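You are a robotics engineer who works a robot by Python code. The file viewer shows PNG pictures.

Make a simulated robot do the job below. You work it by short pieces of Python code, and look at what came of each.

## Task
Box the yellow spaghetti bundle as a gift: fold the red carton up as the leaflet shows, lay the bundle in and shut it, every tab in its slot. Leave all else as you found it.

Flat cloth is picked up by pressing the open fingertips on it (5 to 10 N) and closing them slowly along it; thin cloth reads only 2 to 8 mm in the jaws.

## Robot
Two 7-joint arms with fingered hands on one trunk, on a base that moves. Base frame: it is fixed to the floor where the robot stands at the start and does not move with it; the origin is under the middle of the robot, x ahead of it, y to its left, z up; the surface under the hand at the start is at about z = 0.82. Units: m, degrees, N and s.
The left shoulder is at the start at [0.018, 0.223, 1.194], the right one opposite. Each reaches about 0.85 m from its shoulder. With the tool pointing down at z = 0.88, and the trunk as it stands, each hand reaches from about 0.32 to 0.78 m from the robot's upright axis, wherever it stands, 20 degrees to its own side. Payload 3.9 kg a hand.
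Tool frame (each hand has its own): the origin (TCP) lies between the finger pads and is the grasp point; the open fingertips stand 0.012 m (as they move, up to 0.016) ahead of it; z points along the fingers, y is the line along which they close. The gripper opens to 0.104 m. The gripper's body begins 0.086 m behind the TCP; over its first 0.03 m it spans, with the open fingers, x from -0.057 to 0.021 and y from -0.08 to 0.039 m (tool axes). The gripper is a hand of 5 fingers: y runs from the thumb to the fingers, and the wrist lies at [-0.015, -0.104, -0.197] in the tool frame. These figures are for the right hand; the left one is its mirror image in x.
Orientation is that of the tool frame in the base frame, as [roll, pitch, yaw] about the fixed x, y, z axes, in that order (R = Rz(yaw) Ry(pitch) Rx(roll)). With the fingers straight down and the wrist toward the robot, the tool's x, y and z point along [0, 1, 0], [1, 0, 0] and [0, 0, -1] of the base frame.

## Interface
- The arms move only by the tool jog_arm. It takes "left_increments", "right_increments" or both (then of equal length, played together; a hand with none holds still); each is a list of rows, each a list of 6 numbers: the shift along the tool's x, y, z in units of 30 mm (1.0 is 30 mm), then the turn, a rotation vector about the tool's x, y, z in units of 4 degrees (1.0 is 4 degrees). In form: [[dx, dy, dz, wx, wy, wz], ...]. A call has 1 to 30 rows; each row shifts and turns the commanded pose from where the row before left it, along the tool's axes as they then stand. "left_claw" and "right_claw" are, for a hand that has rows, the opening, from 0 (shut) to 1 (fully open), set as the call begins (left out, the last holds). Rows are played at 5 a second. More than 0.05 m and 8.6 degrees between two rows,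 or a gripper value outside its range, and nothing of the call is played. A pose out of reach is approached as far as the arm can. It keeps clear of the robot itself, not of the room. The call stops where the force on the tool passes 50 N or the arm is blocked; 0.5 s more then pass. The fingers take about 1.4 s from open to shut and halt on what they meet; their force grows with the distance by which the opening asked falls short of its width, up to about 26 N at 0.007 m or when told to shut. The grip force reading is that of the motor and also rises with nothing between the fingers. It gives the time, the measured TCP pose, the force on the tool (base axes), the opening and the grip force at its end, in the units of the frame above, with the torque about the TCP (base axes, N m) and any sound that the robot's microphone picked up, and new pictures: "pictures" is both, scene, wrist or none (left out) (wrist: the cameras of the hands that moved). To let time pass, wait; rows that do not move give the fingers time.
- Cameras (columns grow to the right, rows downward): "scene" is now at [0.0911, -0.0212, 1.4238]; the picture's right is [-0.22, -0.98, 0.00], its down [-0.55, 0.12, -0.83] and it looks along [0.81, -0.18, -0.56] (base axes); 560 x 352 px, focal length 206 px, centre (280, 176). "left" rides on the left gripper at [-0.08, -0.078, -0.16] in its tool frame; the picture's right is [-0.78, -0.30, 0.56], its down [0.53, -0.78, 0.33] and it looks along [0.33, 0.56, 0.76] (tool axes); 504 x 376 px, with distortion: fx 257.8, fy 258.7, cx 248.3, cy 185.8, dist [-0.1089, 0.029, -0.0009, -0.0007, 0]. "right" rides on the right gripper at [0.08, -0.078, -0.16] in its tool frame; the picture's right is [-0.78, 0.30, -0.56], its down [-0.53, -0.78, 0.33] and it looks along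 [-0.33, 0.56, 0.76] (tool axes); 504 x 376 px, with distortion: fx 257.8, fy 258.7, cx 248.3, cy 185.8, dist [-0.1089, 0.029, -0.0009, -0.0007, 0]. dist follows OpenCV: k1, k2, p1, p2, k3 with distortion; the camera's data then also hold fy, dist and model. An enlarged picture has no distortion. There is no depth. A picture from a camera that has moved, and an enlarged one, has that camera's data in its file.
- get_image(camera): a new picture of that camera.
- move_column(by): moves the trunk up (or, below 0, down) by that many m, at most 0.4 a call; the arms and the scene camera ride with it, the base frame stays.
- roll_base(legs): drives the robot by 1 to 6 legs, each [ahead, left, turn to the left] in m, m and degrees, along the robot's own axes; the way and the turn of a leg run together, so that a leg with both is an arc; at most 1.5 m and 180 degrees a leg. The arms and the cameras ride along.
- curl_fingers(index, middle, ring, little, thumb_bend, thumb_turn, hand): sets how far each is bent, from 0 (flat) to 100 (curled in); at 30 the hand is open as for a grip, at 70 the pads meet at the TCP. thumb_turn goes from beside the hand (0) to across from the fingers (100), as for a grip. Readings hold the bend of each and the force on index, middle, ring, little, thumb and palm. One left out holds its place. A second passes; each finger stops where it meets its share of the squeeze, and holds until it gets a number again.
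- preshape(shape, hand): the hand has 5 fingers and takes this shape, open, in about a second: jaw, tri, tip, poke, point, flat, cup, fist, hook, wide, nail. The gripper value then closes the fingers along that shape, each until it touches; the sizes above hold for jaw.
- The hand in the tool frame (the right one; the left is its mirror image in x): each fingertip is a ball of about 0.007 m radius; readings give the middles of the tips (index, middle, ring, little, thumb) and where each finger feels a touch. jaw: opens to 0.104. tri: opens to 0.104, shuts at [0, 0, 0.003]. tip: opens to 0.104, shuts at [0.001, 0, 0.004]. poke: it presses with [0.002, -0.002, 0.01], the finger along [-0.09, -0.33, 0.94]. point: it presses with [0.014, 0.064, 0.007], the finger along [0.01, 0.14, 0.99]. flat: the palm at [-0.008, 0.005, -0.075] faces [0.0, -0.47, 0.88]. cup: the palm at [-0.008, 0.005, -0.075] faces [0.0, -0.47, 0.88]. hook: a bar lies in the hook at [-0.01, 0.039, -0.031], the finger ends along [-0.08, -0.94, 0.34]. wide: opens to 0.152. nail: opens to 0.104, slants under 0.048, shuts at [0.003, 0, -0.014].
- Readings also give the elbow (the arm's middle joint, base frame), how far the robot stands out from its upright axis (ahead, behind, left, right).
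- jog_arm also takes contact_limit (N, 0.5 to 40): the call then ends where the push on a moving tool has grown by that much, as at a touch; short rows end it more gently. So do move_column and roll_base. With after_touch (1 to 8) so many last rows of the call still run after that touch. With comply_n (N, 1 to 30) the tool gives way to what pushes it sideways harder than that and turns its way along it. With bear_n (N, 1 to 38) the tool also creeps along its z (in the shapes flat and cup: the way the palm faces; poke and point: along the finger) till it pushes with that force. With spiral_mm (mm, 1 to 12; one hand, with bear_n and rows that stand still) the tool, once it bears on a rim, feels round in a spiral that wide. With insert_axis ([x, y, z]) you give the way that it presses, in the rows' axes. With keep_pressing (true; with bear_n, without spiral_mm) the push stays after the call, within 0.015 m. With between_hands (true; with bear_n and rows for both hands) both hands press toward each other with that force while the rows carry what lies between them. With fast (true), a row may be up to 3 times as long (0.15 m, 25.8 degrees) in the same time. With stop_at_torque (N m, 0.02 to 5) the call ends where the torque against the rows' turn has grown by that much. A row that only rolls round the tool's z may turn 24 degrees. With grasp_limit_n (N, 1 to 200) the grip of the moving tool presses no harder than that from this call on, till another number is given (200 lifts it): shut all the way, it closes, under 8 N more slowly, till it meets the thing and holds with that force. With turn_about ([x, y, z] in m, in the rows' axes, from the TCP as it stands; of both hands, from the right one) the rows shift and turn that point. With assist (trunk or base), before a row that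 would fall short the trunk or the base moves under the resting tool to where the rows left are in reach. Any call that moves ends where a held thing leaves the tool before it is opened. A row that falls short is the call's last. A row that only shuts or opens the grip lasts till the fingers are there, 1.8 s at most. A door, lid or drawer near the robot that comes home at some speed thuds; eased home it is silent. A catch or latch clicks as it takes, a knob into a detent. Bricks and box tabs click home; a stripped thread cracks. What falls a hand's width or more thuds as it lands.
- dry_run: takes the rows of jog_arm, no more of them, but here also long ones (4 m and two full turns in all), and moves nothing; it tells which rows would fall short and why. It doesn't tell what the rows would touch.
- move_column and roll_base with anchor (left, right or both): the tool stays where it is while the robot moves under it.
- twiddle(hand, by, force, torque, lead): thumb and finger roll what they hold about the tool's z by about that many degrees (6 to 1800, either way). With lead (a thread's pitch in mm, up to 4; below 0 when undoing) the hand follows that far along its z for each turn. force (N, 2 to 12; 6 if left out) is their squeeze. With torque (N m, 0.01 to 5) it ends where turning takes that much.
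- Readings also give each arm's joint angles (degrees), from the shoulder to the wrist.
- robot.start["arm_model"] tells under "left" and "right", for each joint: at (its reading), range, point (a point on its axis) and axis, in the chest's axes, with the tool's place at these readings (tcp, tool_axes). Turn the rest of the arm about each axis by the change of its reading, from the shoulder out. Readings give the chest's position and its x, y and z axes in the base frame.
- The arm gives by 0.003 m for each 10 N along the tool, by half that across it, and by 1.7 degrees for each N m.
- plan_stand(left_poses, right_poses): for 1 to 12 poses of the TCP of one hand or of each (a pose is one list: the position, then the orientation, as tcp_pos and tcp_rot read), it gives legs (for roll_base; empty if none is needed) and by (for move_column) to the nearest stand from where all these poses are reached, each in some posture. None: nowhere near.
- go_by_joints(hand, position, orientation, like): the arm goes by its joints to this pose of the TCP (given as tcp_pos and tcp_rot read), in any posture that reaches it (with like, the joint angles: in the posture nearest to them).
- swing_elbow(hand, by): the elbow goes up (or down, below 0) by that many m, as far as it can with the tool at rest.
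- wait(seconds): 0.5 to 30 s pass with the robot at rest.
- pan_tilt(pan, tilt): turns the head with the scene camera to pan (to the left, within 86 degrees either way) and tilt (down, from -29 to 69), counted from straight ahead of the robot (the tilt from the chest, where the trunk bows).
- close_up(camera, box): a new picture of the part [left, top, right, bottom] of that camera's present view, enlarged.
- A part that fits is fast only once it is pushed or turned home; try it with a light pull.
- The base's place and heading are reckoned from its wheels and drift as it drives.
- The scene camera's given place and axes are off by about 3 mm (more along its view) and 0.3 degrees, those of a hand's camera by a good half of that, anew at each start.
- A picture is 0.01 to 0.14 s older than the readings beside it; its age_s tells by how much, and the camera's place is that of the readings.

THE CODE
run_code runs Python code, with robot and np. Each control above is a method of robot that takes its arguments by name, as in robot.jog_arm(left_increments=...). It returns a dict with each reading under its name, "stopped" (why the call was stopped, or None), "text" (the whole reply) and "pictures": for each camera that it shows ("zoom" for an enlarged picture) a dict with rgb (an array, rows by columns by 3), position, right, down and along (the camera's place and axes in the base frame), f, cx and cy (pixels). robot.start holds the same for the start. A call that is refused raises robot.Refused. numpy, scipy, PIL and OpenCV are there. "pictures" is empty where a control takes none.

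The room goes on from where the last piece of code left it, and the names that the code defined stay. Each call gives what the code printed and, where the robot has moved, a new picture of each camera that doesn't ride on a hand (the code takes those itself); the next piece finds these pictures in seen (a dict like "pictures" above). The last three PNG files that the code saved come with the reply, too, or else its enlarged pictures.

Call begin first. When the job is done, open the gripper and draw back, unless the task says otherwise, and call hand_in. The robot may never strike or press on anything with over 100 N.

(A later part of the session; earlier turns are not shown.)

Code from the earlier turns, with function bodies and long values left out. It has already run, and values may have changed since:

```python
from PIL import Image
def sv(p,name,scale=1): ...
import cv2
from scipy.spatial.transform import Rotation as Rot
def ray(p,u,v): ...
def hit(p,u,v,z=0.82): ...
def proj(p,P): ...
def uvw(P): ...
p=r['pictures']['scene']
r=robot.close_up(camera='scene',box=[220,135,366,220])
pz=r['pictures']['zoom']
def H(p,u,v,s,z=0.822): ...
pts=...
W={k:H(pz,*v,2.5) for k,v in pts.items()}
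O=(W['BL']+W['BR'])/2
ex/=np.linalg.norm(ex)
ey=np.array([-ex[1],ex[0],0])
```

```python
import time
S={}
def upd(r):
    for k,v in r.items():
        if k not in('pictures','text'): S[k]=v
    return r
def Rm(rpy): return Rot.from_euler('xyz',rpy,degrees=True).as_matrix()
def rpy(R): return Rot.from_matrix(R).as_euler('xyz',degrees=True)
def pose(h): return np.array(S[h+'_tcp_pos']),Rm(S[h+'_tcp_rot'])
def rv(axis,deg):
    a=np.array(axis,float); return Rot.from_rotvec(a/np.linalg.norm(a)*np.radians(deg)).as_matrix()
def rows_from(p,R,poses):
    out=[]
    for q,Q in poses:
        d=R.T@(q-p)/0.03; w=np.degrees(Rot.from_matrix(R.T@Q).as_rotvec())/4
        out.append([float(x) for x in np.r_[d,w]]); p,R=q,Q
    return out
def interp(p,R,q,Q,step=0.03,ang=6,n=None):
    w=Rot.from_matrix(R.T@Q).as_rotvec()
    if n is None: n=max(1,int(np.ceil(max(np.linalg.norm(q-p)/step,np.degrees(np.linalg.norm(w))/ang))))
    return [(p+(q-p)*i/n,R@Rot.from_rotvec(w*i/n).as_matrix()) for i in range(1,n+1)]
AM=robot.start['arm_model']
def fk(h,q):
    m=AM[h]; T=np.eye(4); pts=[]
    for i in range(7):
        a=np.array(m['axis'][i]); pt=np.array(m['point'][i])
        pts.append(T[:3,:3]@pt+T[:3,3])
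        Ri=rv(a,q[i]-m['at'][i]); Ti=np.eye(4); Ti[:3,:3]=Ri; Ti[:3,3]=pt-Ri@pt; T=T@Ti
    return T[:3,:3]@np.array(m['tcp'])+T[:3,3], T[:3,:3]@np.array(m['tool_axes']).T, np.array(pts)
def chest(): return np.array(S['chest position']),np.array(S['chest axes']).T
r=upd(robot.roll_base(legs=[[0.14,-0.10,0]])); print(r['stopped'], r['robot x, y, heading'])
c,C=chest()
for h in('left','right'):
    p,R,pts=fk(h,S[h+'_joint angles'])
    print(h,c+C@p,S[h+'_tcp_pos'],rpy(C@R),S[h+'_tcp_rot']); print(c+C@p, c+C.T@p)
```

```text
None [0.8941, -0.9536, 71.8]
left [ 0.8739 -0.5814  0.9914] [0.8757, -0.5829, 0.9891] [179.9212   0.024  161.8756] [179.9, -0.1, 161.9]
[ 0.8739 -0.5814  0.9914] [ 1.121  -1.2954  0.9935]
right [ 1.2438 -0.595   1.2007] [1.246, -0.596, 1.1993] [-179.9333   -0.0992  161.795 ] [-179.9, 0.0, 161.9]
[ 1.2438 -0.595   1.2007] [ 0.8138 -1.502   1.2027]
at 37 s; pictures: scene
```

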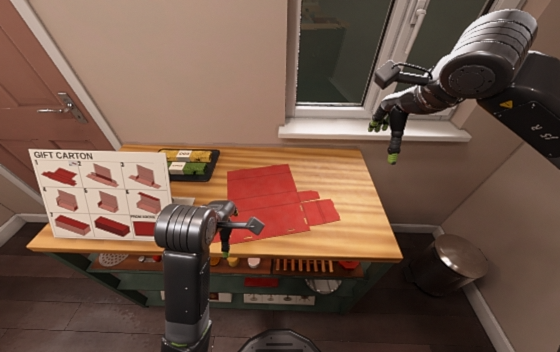

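```python
WO=np.array([0.8941,-0.9536,0]); WR=rv([0,0,1],71.8-90)
def w2b(P): return WO+WR@np.array(P,float)
def b2w(P): return WR.T@(np.array(P,float)-WO)
def wpose(h):
    p,R=pose(h); return b2w(p),WR.T@R
DOWN=np.array([[-1,0,0],[0,1,0],[0,0,-1.]]).T
CMD={}
def brief(r,hs=('left','right')):
    for h in hs:
        p,R=wpose(h)
        print(h,'p',np.round(p,4),'z',np.round(R[:,2],2),'y',np.round(R[:,1],2),'F',np.round(WR.T@np.array(S[h+'_force']),1),'ff',S[h+'_finger forces'],'q',np.round(S[h+'_joint angles']))
    if r.get('stopped'): print('STOPPED',r['stopped'])
    for k in r:
        if 'sound' in k or 'heard' in k: print(k,r[k])
def play(h,poses,claw=None,quiet=False,**kw):
    """poses in W frame"""
    p,R=wpose(h); rows=rows_from(p,R,poses)
    for i in range(0,len(rows),30):
        a={h+'_increments':rows[i:i+30]}
        if claw is not None: a[h+'_claw']=claw
        r=upd(robot.jog_arm(**a,**kw))
        if r['stopped']: break
    if not quiet: brief(r,(h,))
    return r
def goto(h,q,Q=None,step=0.03,ang=6,**kw):
    p,R=wpose(h)
    if Q is None: Q=R
    return play(h,interp(p,R,np.array(q,float),Q,step,ang),**kw)
def dry(h,poses):
    p,R=wpose(h); r=robot.dry_run(**{h+'_increments':rows_from(p,R,poses)}); print(r['text']); return r
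brief(r)
Q=rv([0,0,1],90)@DOWN
dry('right',[(np.array([0.1,0.42,1.1]),Q)])
r=goto('right',[0.1,0.42,1.10],Q)
print(r['text'])
```

```text
left p [-0.1333  0.3464  0.9891] z [-0.  0. -1.] y [-0.  1.  0.] F [-0.8 -0.5  0.2] ff [0.1, 0.0, 0.0, 0.0, 0.0, 0.0] q [   9.   -6.  -18.  140.  -14. -114.    7.]
right p [0.2226 0.4496 1.1993] z [ 0. -0. -1.] y [-0.  1. -0.] F [-0.5 -1.1  0.6] ff [0.0, 0.0, 0.0, 0.1, 0.1, 0.0] q [  89.   54.  -59.  117. -110.   98. -124.]
right hand would fall short: row 1 (row 1: joint 7 at its end (1 is at the shoulder); short by 0.069 m and 39.0 degrees; another posture of the arm reaches the last pose; with assist the robot looks for a place from which the rows are in reach)
right fingertips at the last pose, as now bent (base frame): [[1.063, -0.573, 1.098], [1.067, -0.556, 1.097], [1.072, -0.54, 1.101], [1.079, -0.527, 1.12], [1.176, -0.604, 1.099]]
right p [0.1504 0.4333 1.1427] z [-0. -0. -1.] y [-0.78  0.63 -0.  ] F [ 0.2  0.7 -0.2] ff [0.0, 0.0, 0.0, 0.0, 0.0, 0.0] q [  80.   54.  -60.  114.  -92.   75. -172.]
t: 40.0
left_tcp_pos: [0.8768, -0.5825, 0.9891]
left_tcp_rot: [-180.0, -0.1, 161.9]
left_force: [-0.8, 0.3, 0.2]
left_torque: [-0.02, -0.02, 0.0]
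left_finger_gap: 0.1036
left_gripper_force: 0.1
left_shape: jaw
left_bend: [30.0, 30.0, 30.0, 30.0, 30.0, 97.0]
left_finger forces: [0.0, 0.1, 0.0, 0.0, 0.0, 0.1]
left_fingertips: [[-0.0055, 0.0574, 0.0032], [0.0105, 0.0586, 0.0042], [0.0282, 0.0603, 0.0001], [0.0431, 0.0568, -0.0189], [-0.0002, -0.0583, 0.0022]]
left_joint angles: [8.9, -5.9, -17.7, 140.2, -14.6, -113.7, 7.1]
left_elbow: [0.7386, -0.8187, 0.9351]
right_tcp_pos: [1.1723, -0.5889, 1.1427]
right_tcp_rot: [-180.0, -0.1, -147.1]
right_force: [0.4, 0.6, -0.2]
right_torque: [0.0, 0.01, 0.04]
right_finger_gap: 0.1037
right_gripper_force: 0.1
right_shape: jaw
right_bend: [30.0, 30.0, 30.0, 30.0, 30.0, 97.0]
right_finger forces: [0.0, 0.0, 0.0, 0.0, 0.0, 0.0]
right_fingertips: [[0.0066, 0.0572, 0.0038], [-0.0112, 0.0586, 0.0046], [-0.0277, 0.0603, -0.0005], [-0.044, 0.0572, -0.0187], [0.0001, -0.0592, 0.0018]]
right_joint angles: [80.1, 54.0, -60.4, 114.2, -91.8, 75.3, -171.9]
right_elbow: [1.4093, -0.8916, 1.2263]
right hand out of reach, approached as far as the arm can: row 9 (row 9: joint 7 at its end (1 is at the shoulder); short by 0.005 m and 3.0 degrees)
right joints allow a turn about the tool's z of: [360.0, 0.0]
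trunk travel left (down, up): [-0.367, 0.024]
robot x, y, heading: [0.894, -0.9537, 71.8]
stands out: [0.51, 0.321, 0.281, 0.556]
chest position: [0.8808, -0.9778, 1.2536]
chest axes: [[0.3107, 0.9505, -0.0034], [-0.9505, 0.3107, 0.0012], [0.0022, 0.0028, 1.0]]
head pan, tilt: [-0.1, 44.9]
at 40 s; pictures: scene
```

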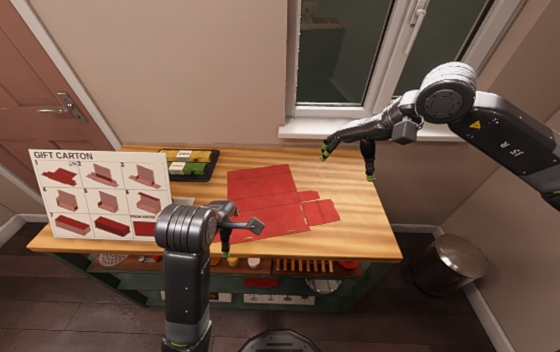

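```python
from scipy.optimize import least_squares
def fkw(h,q):
    c,C=chest(); p,R,pts=fk(h,q)
    return b2w(c+C@p),WR.T@C@R,np.array([b2w(c+C@x) for x in pts])
def ik(h,p,R,q0=None,wreg=0.0003):
    rng=np.array(AM[h]['range']); mid=rng.mean(1); half=(rng[:,1]-rng[:,0])/2
    if q0 is None: q0=S[h+'_joint angles']
    q0=np.clip(np.array(q0,float),rng[:,0]+1,rng[:,1]-1)
    def f(q):
        a,A,_=fkw(h,q)
        return np.r_[a-p,0.2*Rot.from_matrix(R.T@A).as_rotvec(),wreg*10*((q-mid)/half)**3]
    s=least_squares(f,q0,bounds=(rng[:,0],rng[:,1]),x_scale=50)
    a,A,pts=fkw(h,s.x)
    return s.x,np.linalg.norm(a-p),np.degrees(np.linalg.norm(Rot.from_matrix(R.T@A).as_rotvec())),pts
def gbj(h,p,R,like=None):
    a=dict(hand=h,position=[float(x) for x in w2b(p)],orientation=[float(x) for x in rpy(WR@R)])
    if like is not None: a['like']=[float(x) for x in like]
    r=upd(robot.go_by_joints(**a)); brief(r,(h,)); return r
Q=rv([0,0,1],90)@DOWN; P=np.array([0.12,0.42,1.12])
q,e,ea,pts=ik('right',P,Q,[70,50,-50,110,80,-70,0]); print(q,e,ea,pts[3])
r=gbj('right',P,Q,q)
```

```text
[ 83.7324  47.908  -69.8244 102.3142 110.6031 -75.7253 -36.0931] 4.996158944576556e-06 0.0031011732300689166 [0.4466 0.2462 1.2347]
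right p [0.119  0.4205 1.1212] z [-0. -0. -1.] y [-1.  0.  0.] F [-0.8  0.2 -0.9] ff [0.0, 0.0, 0.1, 0.0, 0.0, 0.1] q [ 83.  47. -69. 102. 110. -76. -36.]
at 45 s; pictures: scene
```

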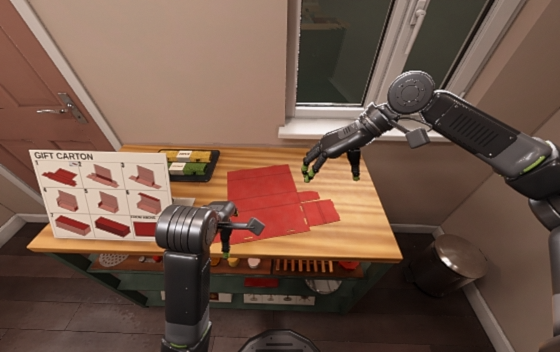

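```python
def frame(z,y=None,x=None):
    z=np.array(z,float); z/=np.linalg.norm(z)
    if y is not None:
        y=np.array(y,float); y-=z*(y@z); y/=np.linalg.norm(y); x=np.cross(y,z)
    else:
        x=np.array(x,float); x-=z*(x@z); x/=np.linalg.norm(x); y=np.cross(z,x)
    return np.stack([x,y,z],1)
Q=frame([-1,0,0],x=[0,-0.75,0.66]); P=np.array([0.0,0.40,1.2])
print(ik('right',P,Q)[:3])
r=goto('right',P,Q)
def zoomW(P,half=0.1,cam='scene',name=None,scale=2):
    p=robot.get_image(camera=cam)['pictures'][cam]
    c=proj(p,w2b(P))[0]; dep=(w2b(P)-p['position'])@p['along']; w=half*p['f']/dep
    Hh,Ww=p['rgb'].shape[:2]; hh=w*Hh/Ww
    box=[int(round(max(0,c[0]-w))),int(round(max(0,c[1]-hh))),int(round(min(Ww,c[0]+w))),int(round(min(Hh,c[1]+hh)))]
    z=robot.close_up(camera=cam,box=box)['pictures']['zoom']
    if name: sv(z,name,scale)
    return z
def mosaic(ps,name,cols=2,scale=1.3):
    ims=[cv2.resize(p['rgb'] if isinstance(p,dict) else p,None,fx=scale,fy=scale,interpolation=cv2.INTER_CUBIC) for p in ps]
    h=max(i.shape[0] for i in ims); w=max(i.shape[1] for i in ims); rows=(len(ims)+cols-1)//cols
    M=np.zeros((h*rows,w*cols,3),np.uint8)
    for k,i in enumerate(ims): M[k//cols*h:k//cols*h+i.shape[0],k%cols*w:k%cols*w+i.shape[1]]=i
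    Image.fromarray(M).save(name)
ps=[]
C0=P+Q@np.array([0,0,-0.05])
def claw(h,v,n=1,**kw): return upd(robot.jog_arm(**{h+'_increments':[[0]*6]*n,h+'_claw':v},**kw))
for sh,v in [('nail',0.45),('nail',0.2),('nail',0.0),('point',None),('poke',None),('flat',None)]:
    if S['right_shape']!=sh: upd(robot.preshape(shape=sh,hand='right'))
    if v is not None: claw('right',v)
    print(sh,v,S['right_finger_gap'],S['right_bend'],S['right_fingertips'])
    ps.append(zoomW(C0,0.16))
mosaic(ps,'a.png',2,1.3)
```

```text
(array([ 13.3217,  13.8005, -13.5897, 118.0604, 106.6361, -35.5249, -16.6402]), np.float64(6.2560269660913064e-06), np.float64(0.0021758951049961686))
right p [-0.0003  0.3977  1.1991] z [-1.    0.01 -0.  ] y [0.   0.66 0.75] F [-0.1 -0.1 -0.4] ff [0.0, 0.1, 0.0, 0.0, 0.1, 0.1] q [ 21.  31. -30. 118. 139. -18. -41.]
nail 0.45 0.0462 [63.0, 93.0, 95.0, 96.0, 39.0, 100.0] [[0.001, 0.0278, -0.0143], [-0.0083, -0.0035, -0.0473], [-0.0247, -0.0066, -0.0543], [-0.0355, -0.0078, -0.0618], [0.0005, -0.03, -0.0134]]
nail 0.2 0.0215 [72.0, 93.0, 95.0, 96.0, 50.0, 100.0] [[0.0029, 0.0175, -0.0146], [-0.0083, -0.0043, -0.0467], [-0.0247, -0.0066, -0.0543], [-0.0355, -0.0078, -0.0618], [0.0013, -0.0192, -0.015]]
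nail 0.0 0.0001 [76.0, 93.0, 95.0, 96.0, 51.0, 100.0] [[0.0042, 0.0036, -0.0142], [-0.0083, -0.0043, -0.0467], [-0.0247, -0.0066, -0.0543], [-0.0355, -0.0078, -0.0618], [0.0029, -0.0069, -0.0146]]
point None 0.0001 [26.0, 98.0, 97.0, 96.0, 100.0, 57.0] [[0.0135, 0.0655, -0.0027], [-0.0101, -0.0082, -0.0549], [-0.0251, -0.0103, -0.0582], [-0.0372, -0.0108, -0.0619], [0.0182, 0.0343, -0.028]]
poke None 0.0001 [66.0, 91.0, 92.0, 93.0, 100.0, 93.0] [[0.0013, 0.0075, 0.0059], [-0.0086, -0.0033, -0.045], [-0.0245, -0.0076, -0.0517], [-0.0358, -0.0079, -0.0573], [0.0121, 0.0013, -0.0392]]
flat None 0.0001 [4.0, 1.0, 7.0, 17.0, 34.0, 25.0] [[0.0095, 0.0909, -0.0187], [-0.0111, 0.104, -0.0169], [-0.0318, 0.0895, -0.0172], [-0.0561, 0.0645, -0.0265], [0.043, 0.0554, -0.0459]]
at 59 s; pictures: scene, a.png
```

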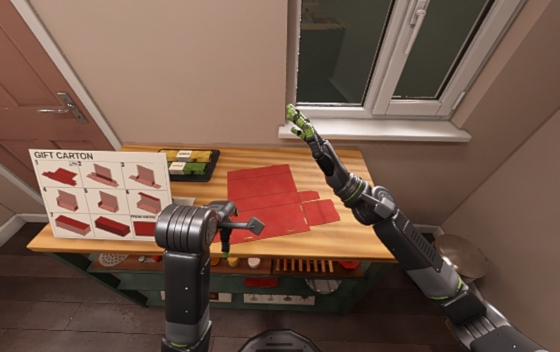

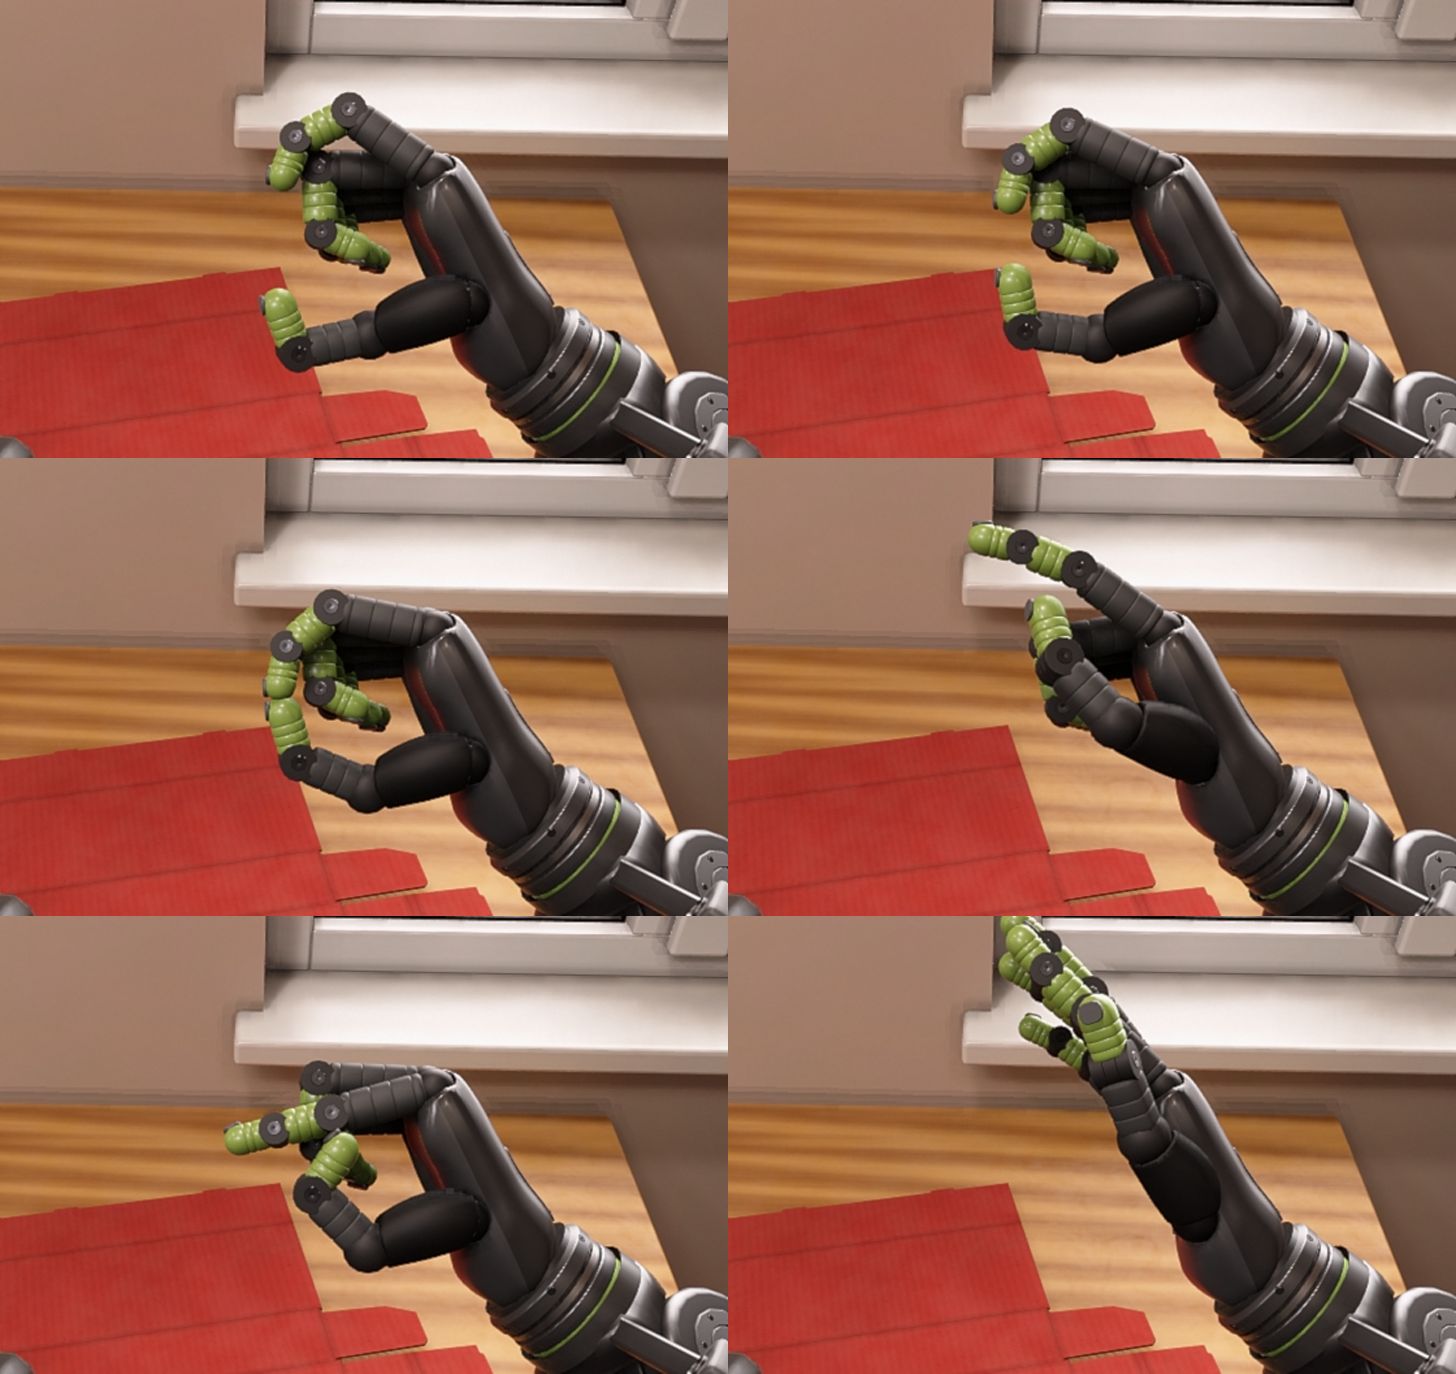

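```python
upd(robot.preshape(shape='nail',hand='right')); claw('right',0.45)
print('carton O',b2w(O),'ex',WR.T@ex)
Q=rv([0,0,1],90)@DOWN
P=np.array([0.27,0.50,1.0])
r=goto('right',P+[0,0,0.1],Q)
r=goto('right',[0.27,0.50,0.88],Q)
p=robot.get_image(camera='right')['pictures']['right']; sv(p,'a.png',2.5)
```

```text
carton O [-0.066   0.5445  0.822 ] ex [ 0.9825  0.1862 -0.    ]
right p [0.2702 0.5028 1.0993] z [-0. -0. -1.] y [-1.   -0.01  0.  ] F [-0.5 -0.4 -0.5] ff [0.0, 0.0, 0.0, 0.1, 0.0, 0.0] q [ 72.  46. -49.  73. 104. -97. -63.]
right p [0.2721 0.5004 0.8822] z [-0. -0. -1.] y [-1.  0.  0.] F [ 1.2  0.4 -0.2] ff [0.0, 0.1, 0.0, 0.1, 0.0, 0.0] q [ 53.  43. -54.  65.  99. -78. -81.]
at 68 s; pictures: scene, a.png
```

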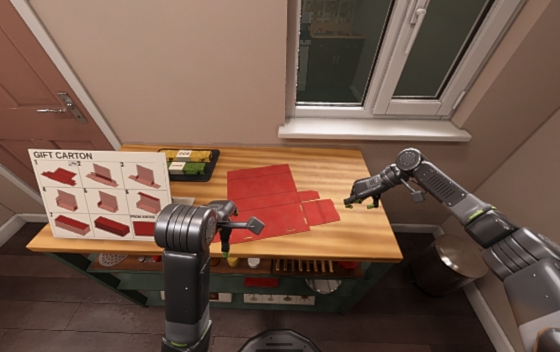

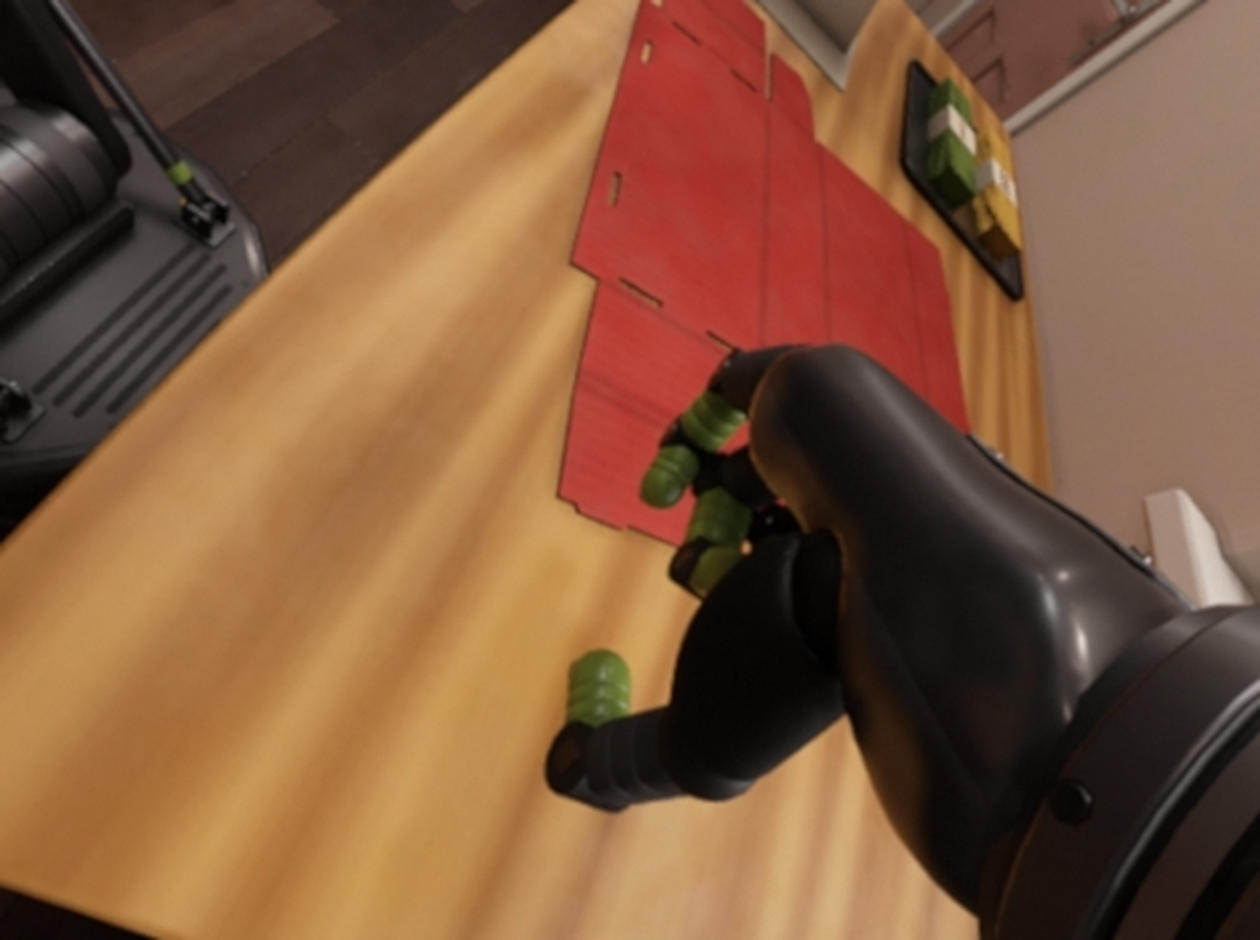

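```python
def tipsW(h):
    p,R=wpose(h); return np.array([p+R@np.array(t) for t in S[h+'_fingertips']])
r=goto('right',[0.27,0.50,0.83],Q)
r=goto('right',[0.27,0.50,0.805],Q,step=0.001,contact_limit=2)
print(r['text']); print(tipsW('right'))
z=robot.close_up(camera='right',box=[170,150,320,330])['pictures']['zoom']; sv(z,'a.png',2)
zoomW([0.26,0.5,0.84],0.12,name='b.png')
```

```text
right p [0.2702 0.5001 0.8291] z [-0. -0. -1.] y [-1.  0.  0.] F [-0.3  0.3 -0.2] ff [0.0, 0.0, 0.0, 0.0, 0.0, 0.0] q [ 49.  40. -54.  58.  98. -76. -87.]
right p [0.2694 0.4981 0.8143] z [ 0.  0. -1.] y [-1. -0. -0.] F [-0.2 -0.4  1.5] ff [0.3, 0.0, 0.0, 0.1, 1.0, 0.0] q [ 48.  38. -54.  55.  98. -75. -89.]
STOPPED stopped in row 18 (right hand): the force on the tool changed by as much as was asked; the commanded pose now lies on the row's line, as far along as the tool got
t: 73.1
left_tcp_pos: [0.8767, -0.5821, 0.9888]
left_tcp_rot: [-180.0, -0.1, 161.9]
left_force: [-0.4, 0.8, 0.1]
left_torque: [-0.01, -0.01, -0.03]
left_finger_gap: 0.1036
left_gripper_force: 0.1
left_shape: jaw
left_bend: [30.0, 30.0, 30.0, 30.0, 30.0, 97.0]
left_finger forces: [0.0, 0.0, 0.0, 0.0, 0.1, 0.0]
left_fingertips: [[-0.0055, 0.0574, 0.0032], [0.0105, 0.0586, 0.0042], [0.0282, 0.0603, 0.0001], [0.0431, 0.0568, -0.0189], [-0.0002, -0.0583, 0.0022]]
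left_joint angles: [9.0, -5.9, -17.6, 140.3, -14.6, -113.9, 7.0]
left_elbow: [0.7412, -0.8191, 0.9351]
right_tcp_pos: [1.3056, -0.5646, 0.8143]
right_tcp_rot: [-180.0, 0.0, -108.2]
right_force: [-0.3, -0.3, 1.5]
right_torque: [-0.02, -0.02, 0.02]
right_finger_gap: 0.047
right_gripper_force: 0.1
right_shape: nail
right_bend: [60.0, 93.0, 95.0, 96.0, 39.0, 100.0]
right_finger forces: [0.3, 0.0, 0.0, 0.1, 1.0, 0.0]
right_fingertips: [[0.0015, 0.0315, -0.0137], [-0.0085, -0.0038, -0.0471], [-0.0243, -0.0066, -0.0557], [-0.0375, -0.0083, -0.0626], [0.0012, -0.0308, -0.0149]]
right_touch: [[0.0051, 0.0276, -0.0057], -, -, -, [-0.0022, -0.0261, -0.0065]]
right_joint angles: [48.5, 38.2, -53.6, 55.4, 97.6, -74.6, -89.1]
right_elbow: [1.3476, -0.8724, 1.086]
right joints allow a turn about the tool's z of: [250.0, -50.0]
trunk travel left (down, up): [-0.366, 0.025]
robot x, y, heading: [0.894, -0.9537, 71.8]
stands out: [0.56, 0.322, 0.281, 0.491]
chest position: [0.8826, -0.9773, 1.2517]
chest axes: [[0.3107, 0.9505, -0.0037], [-0.9505, 0.3107, 0.0012], [0.0023, 0.0032, 1.0]]
head pan, tilt: [-0.1, 44.9]
stopped in row 18 (right hand): the force on the tool changed by as much as was asked; the commanded pose now lies on the row's line, as far along as the tool got
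[[0.2379 0.4966 0.828 ]
 [0.2732 0.5066 0.8614]
 [0.276  0.5224 0.87  ]
 [0.2777 0.5356 0.8769]
 [0.3002 0.4969 0.8292]]
at 73 s; pictures: scene, a.png, b.png
```

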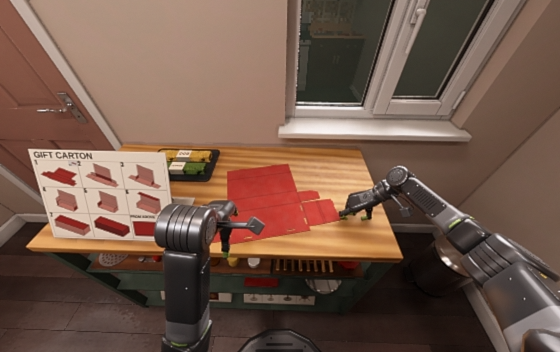

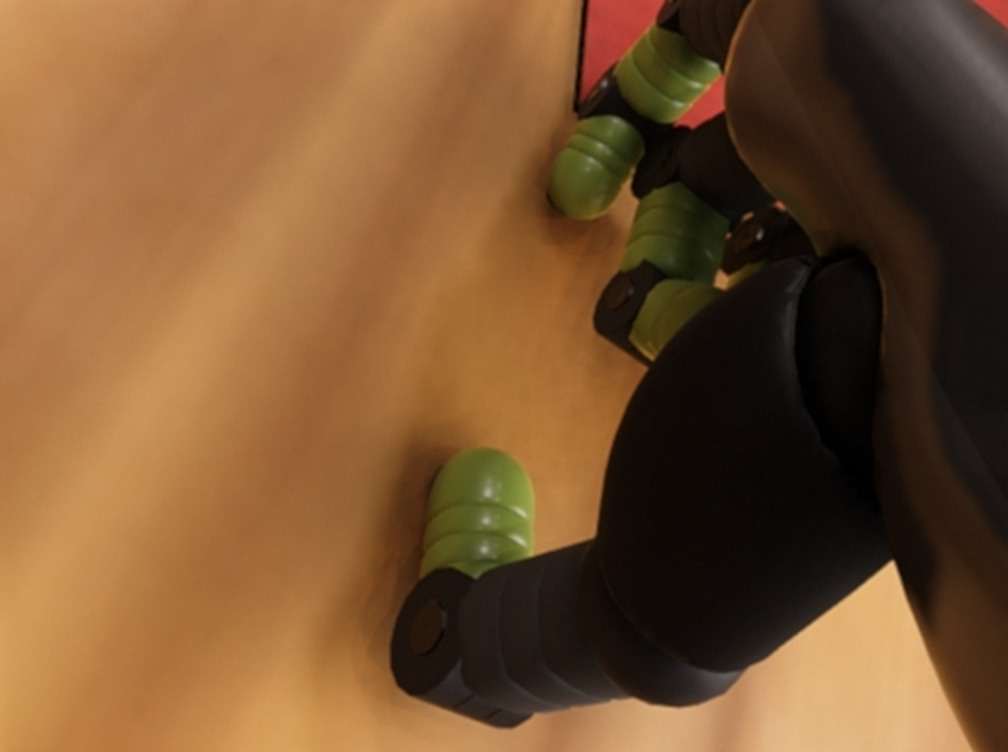

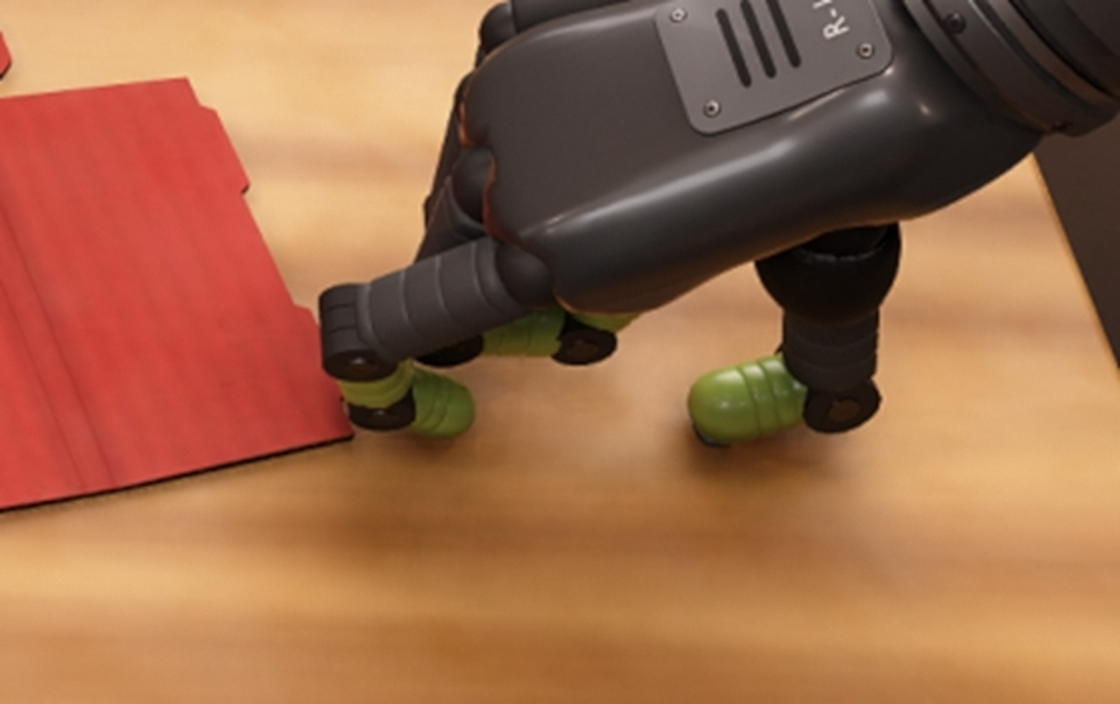

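```python
CMD={}
def cpose(h): return CMD[h] if h in CMD else wpose(h)
def play(h,poses,claw=None,quiet=False,**kw):
    p,R=cpose(h); rows=rows_from(p,R,poses)
    for i in range(0,len(rows),30):
        a={h+'_increments':rows[i:i+30]}
        if claw is not None: a[h+'_claw']=claw
        r=upd(robot.jog_arm(**a,**kw))
        short=('out of reach' in r['text']) or ('short' in r['text'])
        if r['stopped'] or short: break
    if r['stopped'] or short or 'bear_n' in kw or 'comply_n' in kw: CMD.pop(h,None)
    else: CMD[h]=(np.array(poses[-1][0]),np.array(poses[-1][1]))
    if not quiet: brief(r,(h,))
    extra(r)
    return r
def extra(r):
    for l in r['text'].split('\n'):
        if any(w in l for w in('sound','heard','click','thud','out of reach','short','crack','tear','rip ')) and not l.startswith(('left_grip','right_grip')): print('  !!',l)
def goto(h,q,Q=None,step=0.03,ang=6,**kw):
    p,R=cpose(h)
    if Q is None: Q=R
    return play(h,interp(p,R,np.array(q,float),Q,step,ang),**kw)
def rel(h,d,**kw):
    p,R=cpose(h); return goto(h,p+np.array(d,float),R,**kw)
def gbj(h,p,R,like=None):
    a=dict(hand=h,position=[float(x) for x in w2b(p)],orientation=[float(x) for x in rpy(WR@R)])
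    if like is not None: a['like']=[float(x) for x in like]
    r=upd(robot.go_by_joints(**a)); CMD[h]=(np.array(p,float),R); brief(r,(h,)); return r
goto('right',[0.27,0.50,0.845],Q)
goto('right',[0.15,0.525,0.845],Q)
goto('right',[0.15,0.525,0.828],Q)
r=goto('right',[0.15,0.525,0.810],Q,step=0.0007,contact_limit=2)
print(S['right_touch'],tipsW('right'))
zoomW([0.14,0.52,0.83],0.12,name='b.png')
goto('right',[0.15,0.525,0.86],Q)
```

```text
right p [0.2694 0.5015 0.8452] z [ 0.  0. -1.] y [-1. -0. -0.] F [ 1.1  0.2 -0.2] ff [0.1, 0.1, 0.1, 0.1, 0.0, 0.0] q [ 50.  40. -53.  60.  98. -77. -85.]
right p [0.1482 0.5262 0.8445] z [ 0. -0. -1.] y [-1. -0. -0.] F [-0.9  0.1  0.6] ff [0.0, 0.0, 0.1, 0.0, 0.0, 0.0] q [ 54.  28. -58.  59.  92. -71. -74.]
right p [0.1468 0.5268 0.826 ] z [-0. -0. -1.] y [-1.  0.  0.] F [-0.5 -0.3  0.6] ff [0.0, 0.0, 0.0, 0.1, 0.0, 0.0] q [ 53.  26. -58.  56.  92. -70. -77.]
right p [0.1505 0.5279 0.8174] z [ 0. -0. -1.] y [-1.  0. -0.] F [ 0.6 -0.4  1.3] ff [0.1, 0.0, 0.1, 0.0, 0.7, 0.0] q [ 52.  26. -57.  54.  92. -70. -79.]
STOPPED stopped in row 17 (right hand): the force on the tool changed by as much as was asked; the commanded pose now lies on the row's line, as far along as the tool got
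[None, None, None, None, [-0.0019, -0.0259, -0.0059]] [[0.119  0.5265 0.831 ]
 [0.1543 0.5365 0.8645]
 [0.1571 0.5523 0.8731]
 [0.1588 0.5655 0.8799]
 [0.1814 0.5269 0.8323]]
right p [0.1506 0.5242 0.858 ] z [ 0. -0. -1.] y [-1.  0. -0.] F [ 0.4  0.9 -0.2] ff [0.1, 0.0, 0.0, 0.1, 0.0, 0.0] q [ 54.  29. -56.  62.  91. -72. -72.]
at 81 s; pictures: scene, b.png
```

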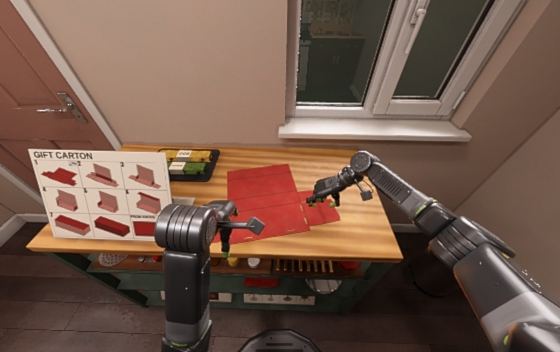

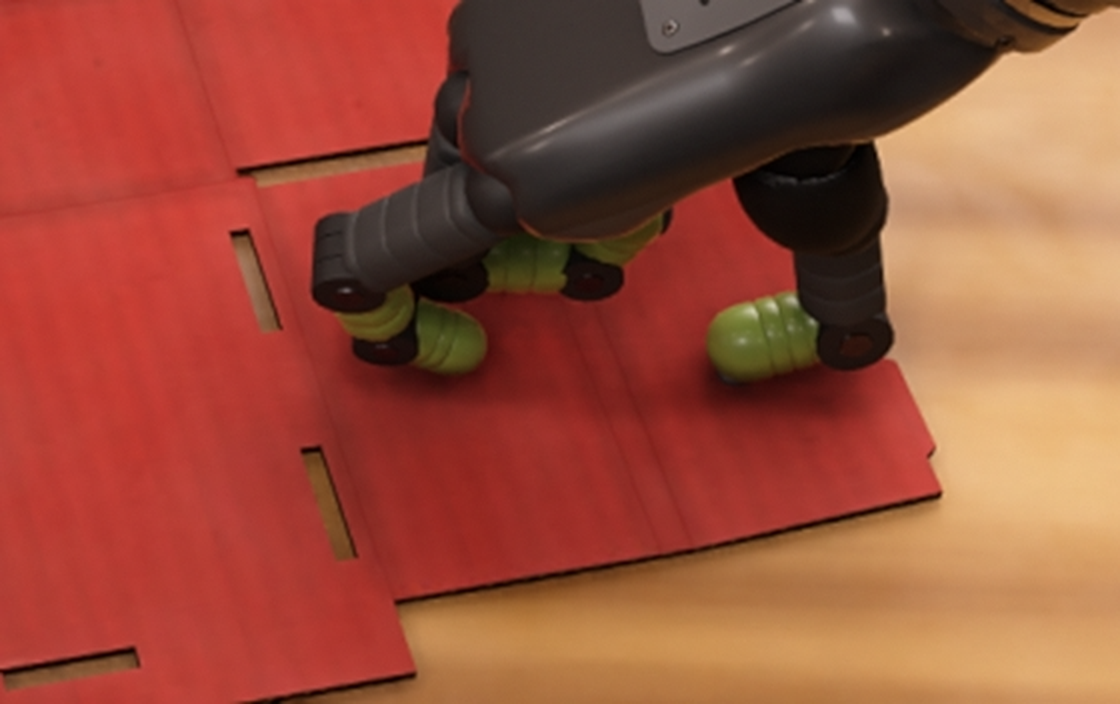

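```python
goto('right',[0.27,0.48,1.02],Q)
upd(robot.preshape(shape='jaw',hand='right'))
def drive(legs,**kw):
    r=upd(robot.roll_base(legs=legs,**kw)); CMD.clear(); b=r['robot x, y, heading']; print(r['stopped'],'base',b2w([b[0],b[1],0]),b[2]-71.8); return r
drive([[0,-0.18,-1.5]])
QL=rv([0,0,1],-70)@DOWN
print(ik('left',np.array([-0.02,0.30,1.05]),QL)[:3])
goto('left',[-0.02,0.30,1.05],QL)
r=upd(robot.pan_tilt(pan=0,tilt=50)); p=r['pictures']['scene']
pz=robot.close_up(camera='scene',box=[130,125,370,265])['pictures']['zoom']; sv(pz,'a.png',2.5)
```

```text
right p [0.2677 0.4782 1.0195] z [-0. -0. -1.] y [-1.  0.  0.] F [-0.4 -0.  -0.5] ff [0.1, 0.1, 0.0, 0.1, 0.1, 0.0] q [ 60.  51. -49.  81. 103. -88. -65.]
None base [ 0.1739 -0.0045  0.    ] -1.3999999999999915
(array([ 55.8691,  78.2745, -53.9532, 136.1908,  96.0281, -60.3385, -14.9215]), np.float64(4.187800913685605e-05), np.float64(0.012165265938934135))
left p [0.045  0.3425 0.9958] z [-0. -0. -1.] y [ 0.15  0.99 -0.  ] F [-0.7 -0.1  0.2] ff [0.0, 0.0, 0.0, 0.0, 0.1, 0.1] q [   9.  -10.  -10.  142.  -10. -115.   -6.]
  !! left hand out of reach, approached as far as the arm can: row 2 (row 2: the arm would meet the robot's body; short by 0.006 m and 4.0 degrees)
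at 89 s; pictures: scene, a.png
```

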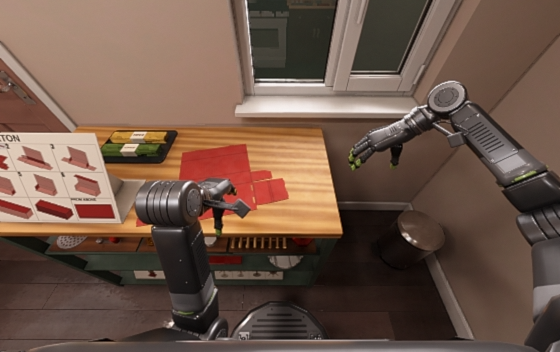

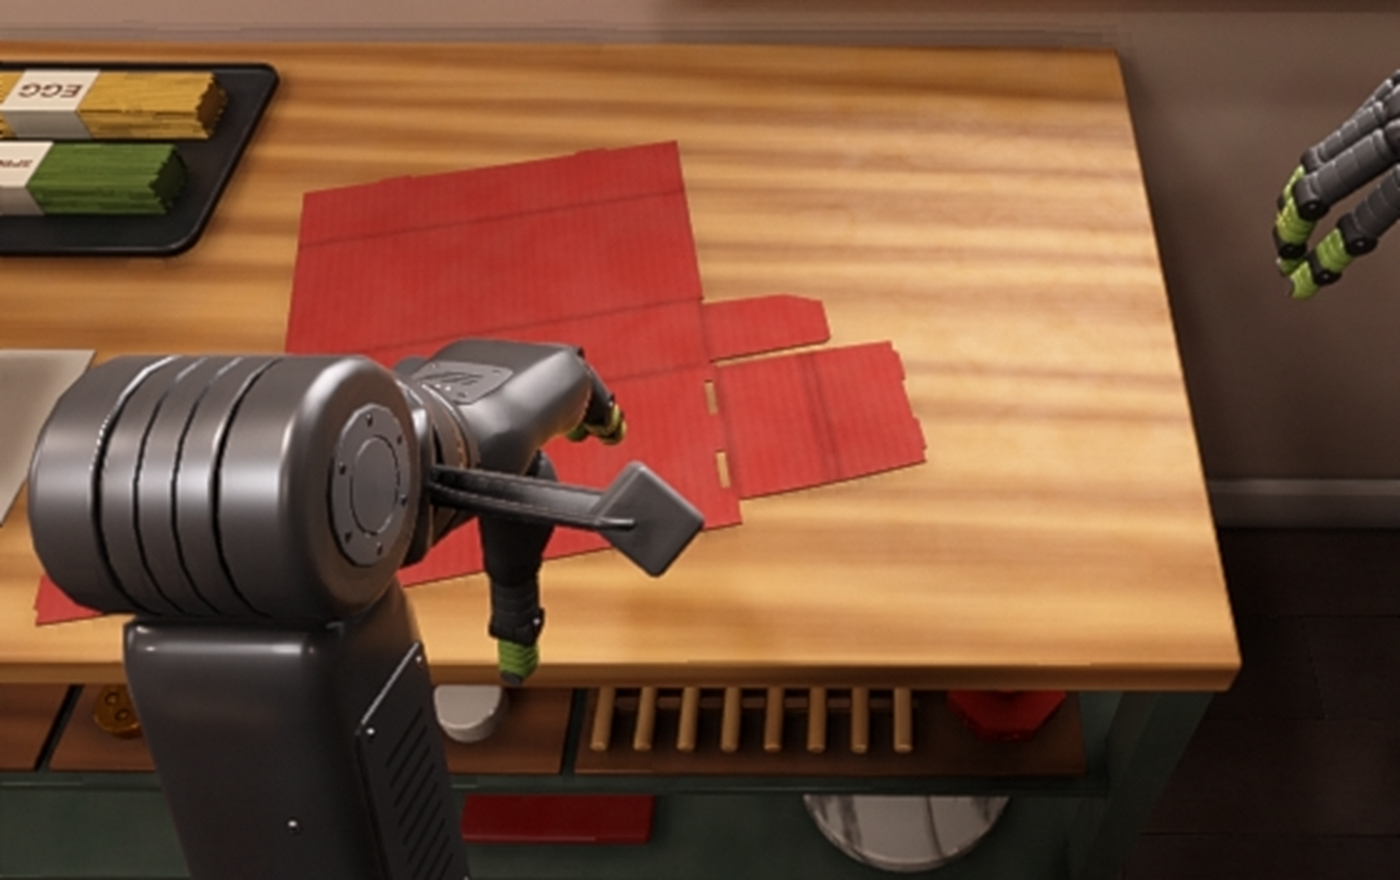

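```python
ZT=0.8203
a=H(pz,1240,657,2.5,ZT); b=H(pz,0,662,2.5,ZT); c=H(pz,1113,48,2.5,ZT)
print(b2w(a),b2w(b),b2w(c))
d=a-b; ang=np.degrees(np.arctan2(d[1],d[0])); d2=c-a; print(ang,np.degrees(np.arctan2(d2[1],d2[0]))-90)
WO=np.array([a[0],a[1],0]); WR=rv([0,0,1],ang); CMD.clear()
def baseW():
    b=S['robot x, y, heading']; return b2w([b[0],b[1],0]), b[2]-np.degrees(np.arctan2(WR[1,1],WR[0,1]))
def drive(legs,**kw):
    r=upd(robot.roll_base(legs=legs,**kw)); CMD.clear(); print(r['stopped'],'base',baseW()); return r
print(baseW()); brief({})
for k,uv in dict(topL=(304,193),topR=(676,141),FR=(742,521),sRf=(926,461),sRb=(890,342),sLf=(36,624),leaf=(95,351)).items(): print(k,b2w(H(pz,*uv,2.5,ZT+.003)))
QL=rv([0,0,1],-80)@DOWN; P=np.array([-0.40,-0.02,1.05])
q,e,ea,pts=ik('left',P,QL,[50,50,50,110,-90,-60,20]); print(q,e,ea,pts[3])
```

```text
[0.3883 0.3537 0.8203] [-0.3106  0.3689  0.8203] [0.4012 0.9101 0.8203]
-19.439643182446545 -19.529701592759736
(array([-0.2066, -0.3627,  0.    ]), np.float64(-0.1603568175534491))
left p [-0.3433 -0.0187  0.9957] z [-0. -0. -1.] y [ 0.13  0.99 -0.  ] F [-0.1 -0.1  0.5] ff [0.1, 0.0, 0.1, 0.0, 0.0, 0.1] q [   9.  -10.  -10.  142.  -10. -115.   -6.]
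right p [0.0672 0.1155 1.0191] z [-0. -0. -1.] y [-1.  0.  0.] F [ 0.4  0.1 -0.3] ff [0.0, 0.0, 0.0, 0.0, 0.0, 0.1] q [ 60.  51. -49.  81. 103. -88. -65.]
topL [-0.6404  0.3769  0.8233]
topR [-0.3626  0.4349  0.8233]
FR [-0.2866  0.0877  0.8233]
sRf [-0.1733  0.1308  0.8233]
sRb [-0.1949  0.228   0.8233]
sLf [-0.6868  0.0216  0.8233]
leaf [-0.736   0.2227  0.8233]
[134.8775 -15.745  147.     135.6058 -85.8024 -76.2783 172.    ] 0.030567896305484073 15.750402491016622 [-0.3515 -0.1111  1.4639]
at 89 s; pictures: none, as the robot has not moved
```

```python
QL=rv([0,0,1],-80)@DOWN; P=np.array([-0.38,0.03,1.05])
q,e,ea,pts=ik('left',P,QL,[60,51,-49,100,100,-70,-30]); print(q,e,ea,pts)
gbj('left',P,QL,q)
```

```text
[ 69.3439  59.7974 -64.9891 113.4593 101.5271 -67.937  -31.0862] 5.058276634591092e-06 0.0007671895348186943 [[-0.3611 -0.3492  1.2521]
 [-0.4306 -0.349   1.2521]
 [-0.5154 -0.3026  1.2345]
 [-0.7042 -0.1767  1.1958]
 [-0.6425 -0.1009  1.2107]
 [-0.4854  0.0267  1.2472]
 [-0.4528  0.0324  1.2032]]
left p [-0.3799  0.0316  1.0494] z [-0. -0. -1.] y [ 0.99  0.17 -0.  ] F [ 0.4 -0.6 -0.1] ff [0.0, 0.0, 0.0, 0.0, 0.0, 0.0] q [ 67.  59. -62. 114. 101. -69. -31.]
at 93 s; pictures: scene
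```

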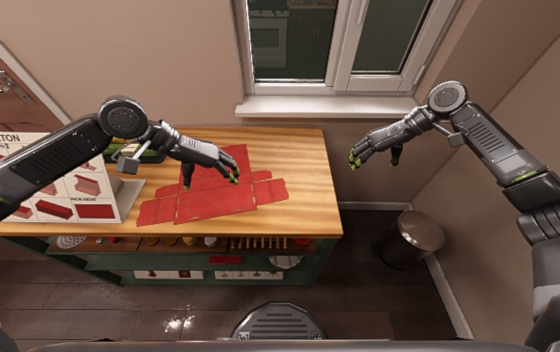

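```python
def T_(R=None,t=(0,0,0)):
    T=np.eye(4)
    if R is not None: T[:3,:3]=R
    T[:3,3]=t; return T
CS=dict(x=-0.4546,y=0.1814,yaw=11.8,B=0,L=0,F=0,EL=0,ER=0,SL=0,SR=0,TL=0,TR=0,IL=0,IR=0)
D=dict(hw=.1415,fl=.1263,B=.0585,L=.113,F=.058,ex=.140,sx=.1425,S=.057,T=.009,I=.0535)
def cT(cs=None):
    cs=cs or CS; return T_(rv([0,0,1],cs['yaw']),(cs['x'],cs['y'],ZT))
def c2w(P,cs=None): T=cT(cs); return T[:3,:3]@np.array(P,float)+T[:3,3]
def w2c(P,cs=None): T=cT(cs); return T[:3,:3].T@(np.array(P,float)-T[:3,3])
def cR(cs=None): return cT(cs)[:3,:3]
def panels(cs=None):
    cs=cs or CS; T0=cT(cs)@T_(t=(0,0,.0015)); hw=D['hw']; out={}
    out['floor']=(T0,[(-hw,0),(hw,0),(hw,-D['fl']),(-hw,-D['fl'])])
    TB=T0@T_(rv([1,0,0],cs['B'])); out['B']=(TB,[(-.14,0),(.14,0),(.14,D['B']),(-.14,D['B'])])
    TL=TB@T_(rv([1,0,0],cs['L']),(0,D['B'],0)); out['L']=(TL,[(-hw,0),(hw,0),(hw,D['L']),(-hw,D['L'])])
    TF=TL@T_(rv([1,0,0],cs['F']),(0,D['L'],0)); f=D['F']
    out['F']=(TF,[(-hw,0),(hw,0),(hw,f),(.0865,f),(.0855,f+.003),(.0635,f+.003),(.0625,f),(-.0625,f),(-.0635,f+.003),(-.0855,f+.003),(-.0865,f),(-hw,f)])
    for s,n in((1,'R'),(-1,'L')):
        TE=TB@T_(rv([0,-s,0],cs['E'+n]),(s*D['ex'],0,0)); out['E'+n]=(TE,[(0,.003),(s*.0825,.0045),(s*.0825,.0385),(s*.0585,.0503),(0,.054)])
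        TS=T0@T_(rv([0,-s,0],cs['S'+n]),(s*D['sx'],0,0)); out['S'+n]=(TS,[(0,-.003),(s*D['S'],-.004),(s*D['S'],-.109),(0,-.1097)])
        TT=TS@T_(rv([0,-s,0],cs['T'+n]),(s*D['S'],0,0)); out['T'+n]=(TT,[(0,-.004),(s*D['T'],-.004),(s*D['T'],-.109),(0,-.109)])
        TI=TT@T_(rv([0,-s,0],cs['I'+n]),(s*D['T'],0,0)); i=D['I']
        out['I'+n]=(TI,[(0,-.005),(s*i,-.007),(s*i,-.016),(s*(i+.003),-.017),(s*(i+.003),-.039),(s*i,-.040),(s*i,-.073),(s*(i+.003),-.074),(s*(i+.003),-.096),(s*i,-.097),(s*i,-.1065),(0,-.108)])
        for k,(y0,y1) in enumerate([(-.0147,-.0415),(-.072,-.0986)]): out[f'slot{n}{k}']=(T0,[(s*.134,y0),(s*.138,y0),(s*.138,y1),(s*.134,y1)])
        out['slotF'+n]=(T0,[(s*.061,-.1105),(s*.088,-.1105),(s*.088,-.1145),(s*.061,-.1145)])
    return out
def ppts(pan,z=0.0):
    T,poly=pan; return np.array([T[:3,:3]@np.array([x,y,z])+T[:3,3] for x,y in poly])
def projW(p,Ps): return proj(p,np.array([w2b(P) for P in np.atleast_2d(Ps)]))
def overlay(p,name,scale=2.5,cs=None,extra_pts=(),only=None):
    im=cv2.resize(p['rgb'],None,fx=scale,fy=scale,interpolation=cv2.INTER_CUBIC).copy()
    for k,pan in panels(cs).items():
        if only and k not in only: continue
        P=ppts(pan,0.0015); P=np.vstack([np.linspace(P[i],P[(i+1)%len(P)],6,endpoint=False) for i in range(len(P))])
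        uv=(projW(p,P)+0.5)*scale-0.5
        if np.abs(uv).max()<1e4: cv2.polylines(im,[np.round(uv*8).astype(np.int32)],True,(0,255,255),1,cv2.LINE_AA,3)
    for P in extra_pts:
        uv=(projW(p,P)[0]+0.5)*scale-0.5; cv2.circle(im,tuple(int(x) for x in uv),4,(0,0,255),1)
    Image.fromarray(im).save(name)
pz=zoomW(c2w([0,0.03,0]),0.32); overlay(pz,'a.png')
```

```text
at 93 s; pictures: a.png
```

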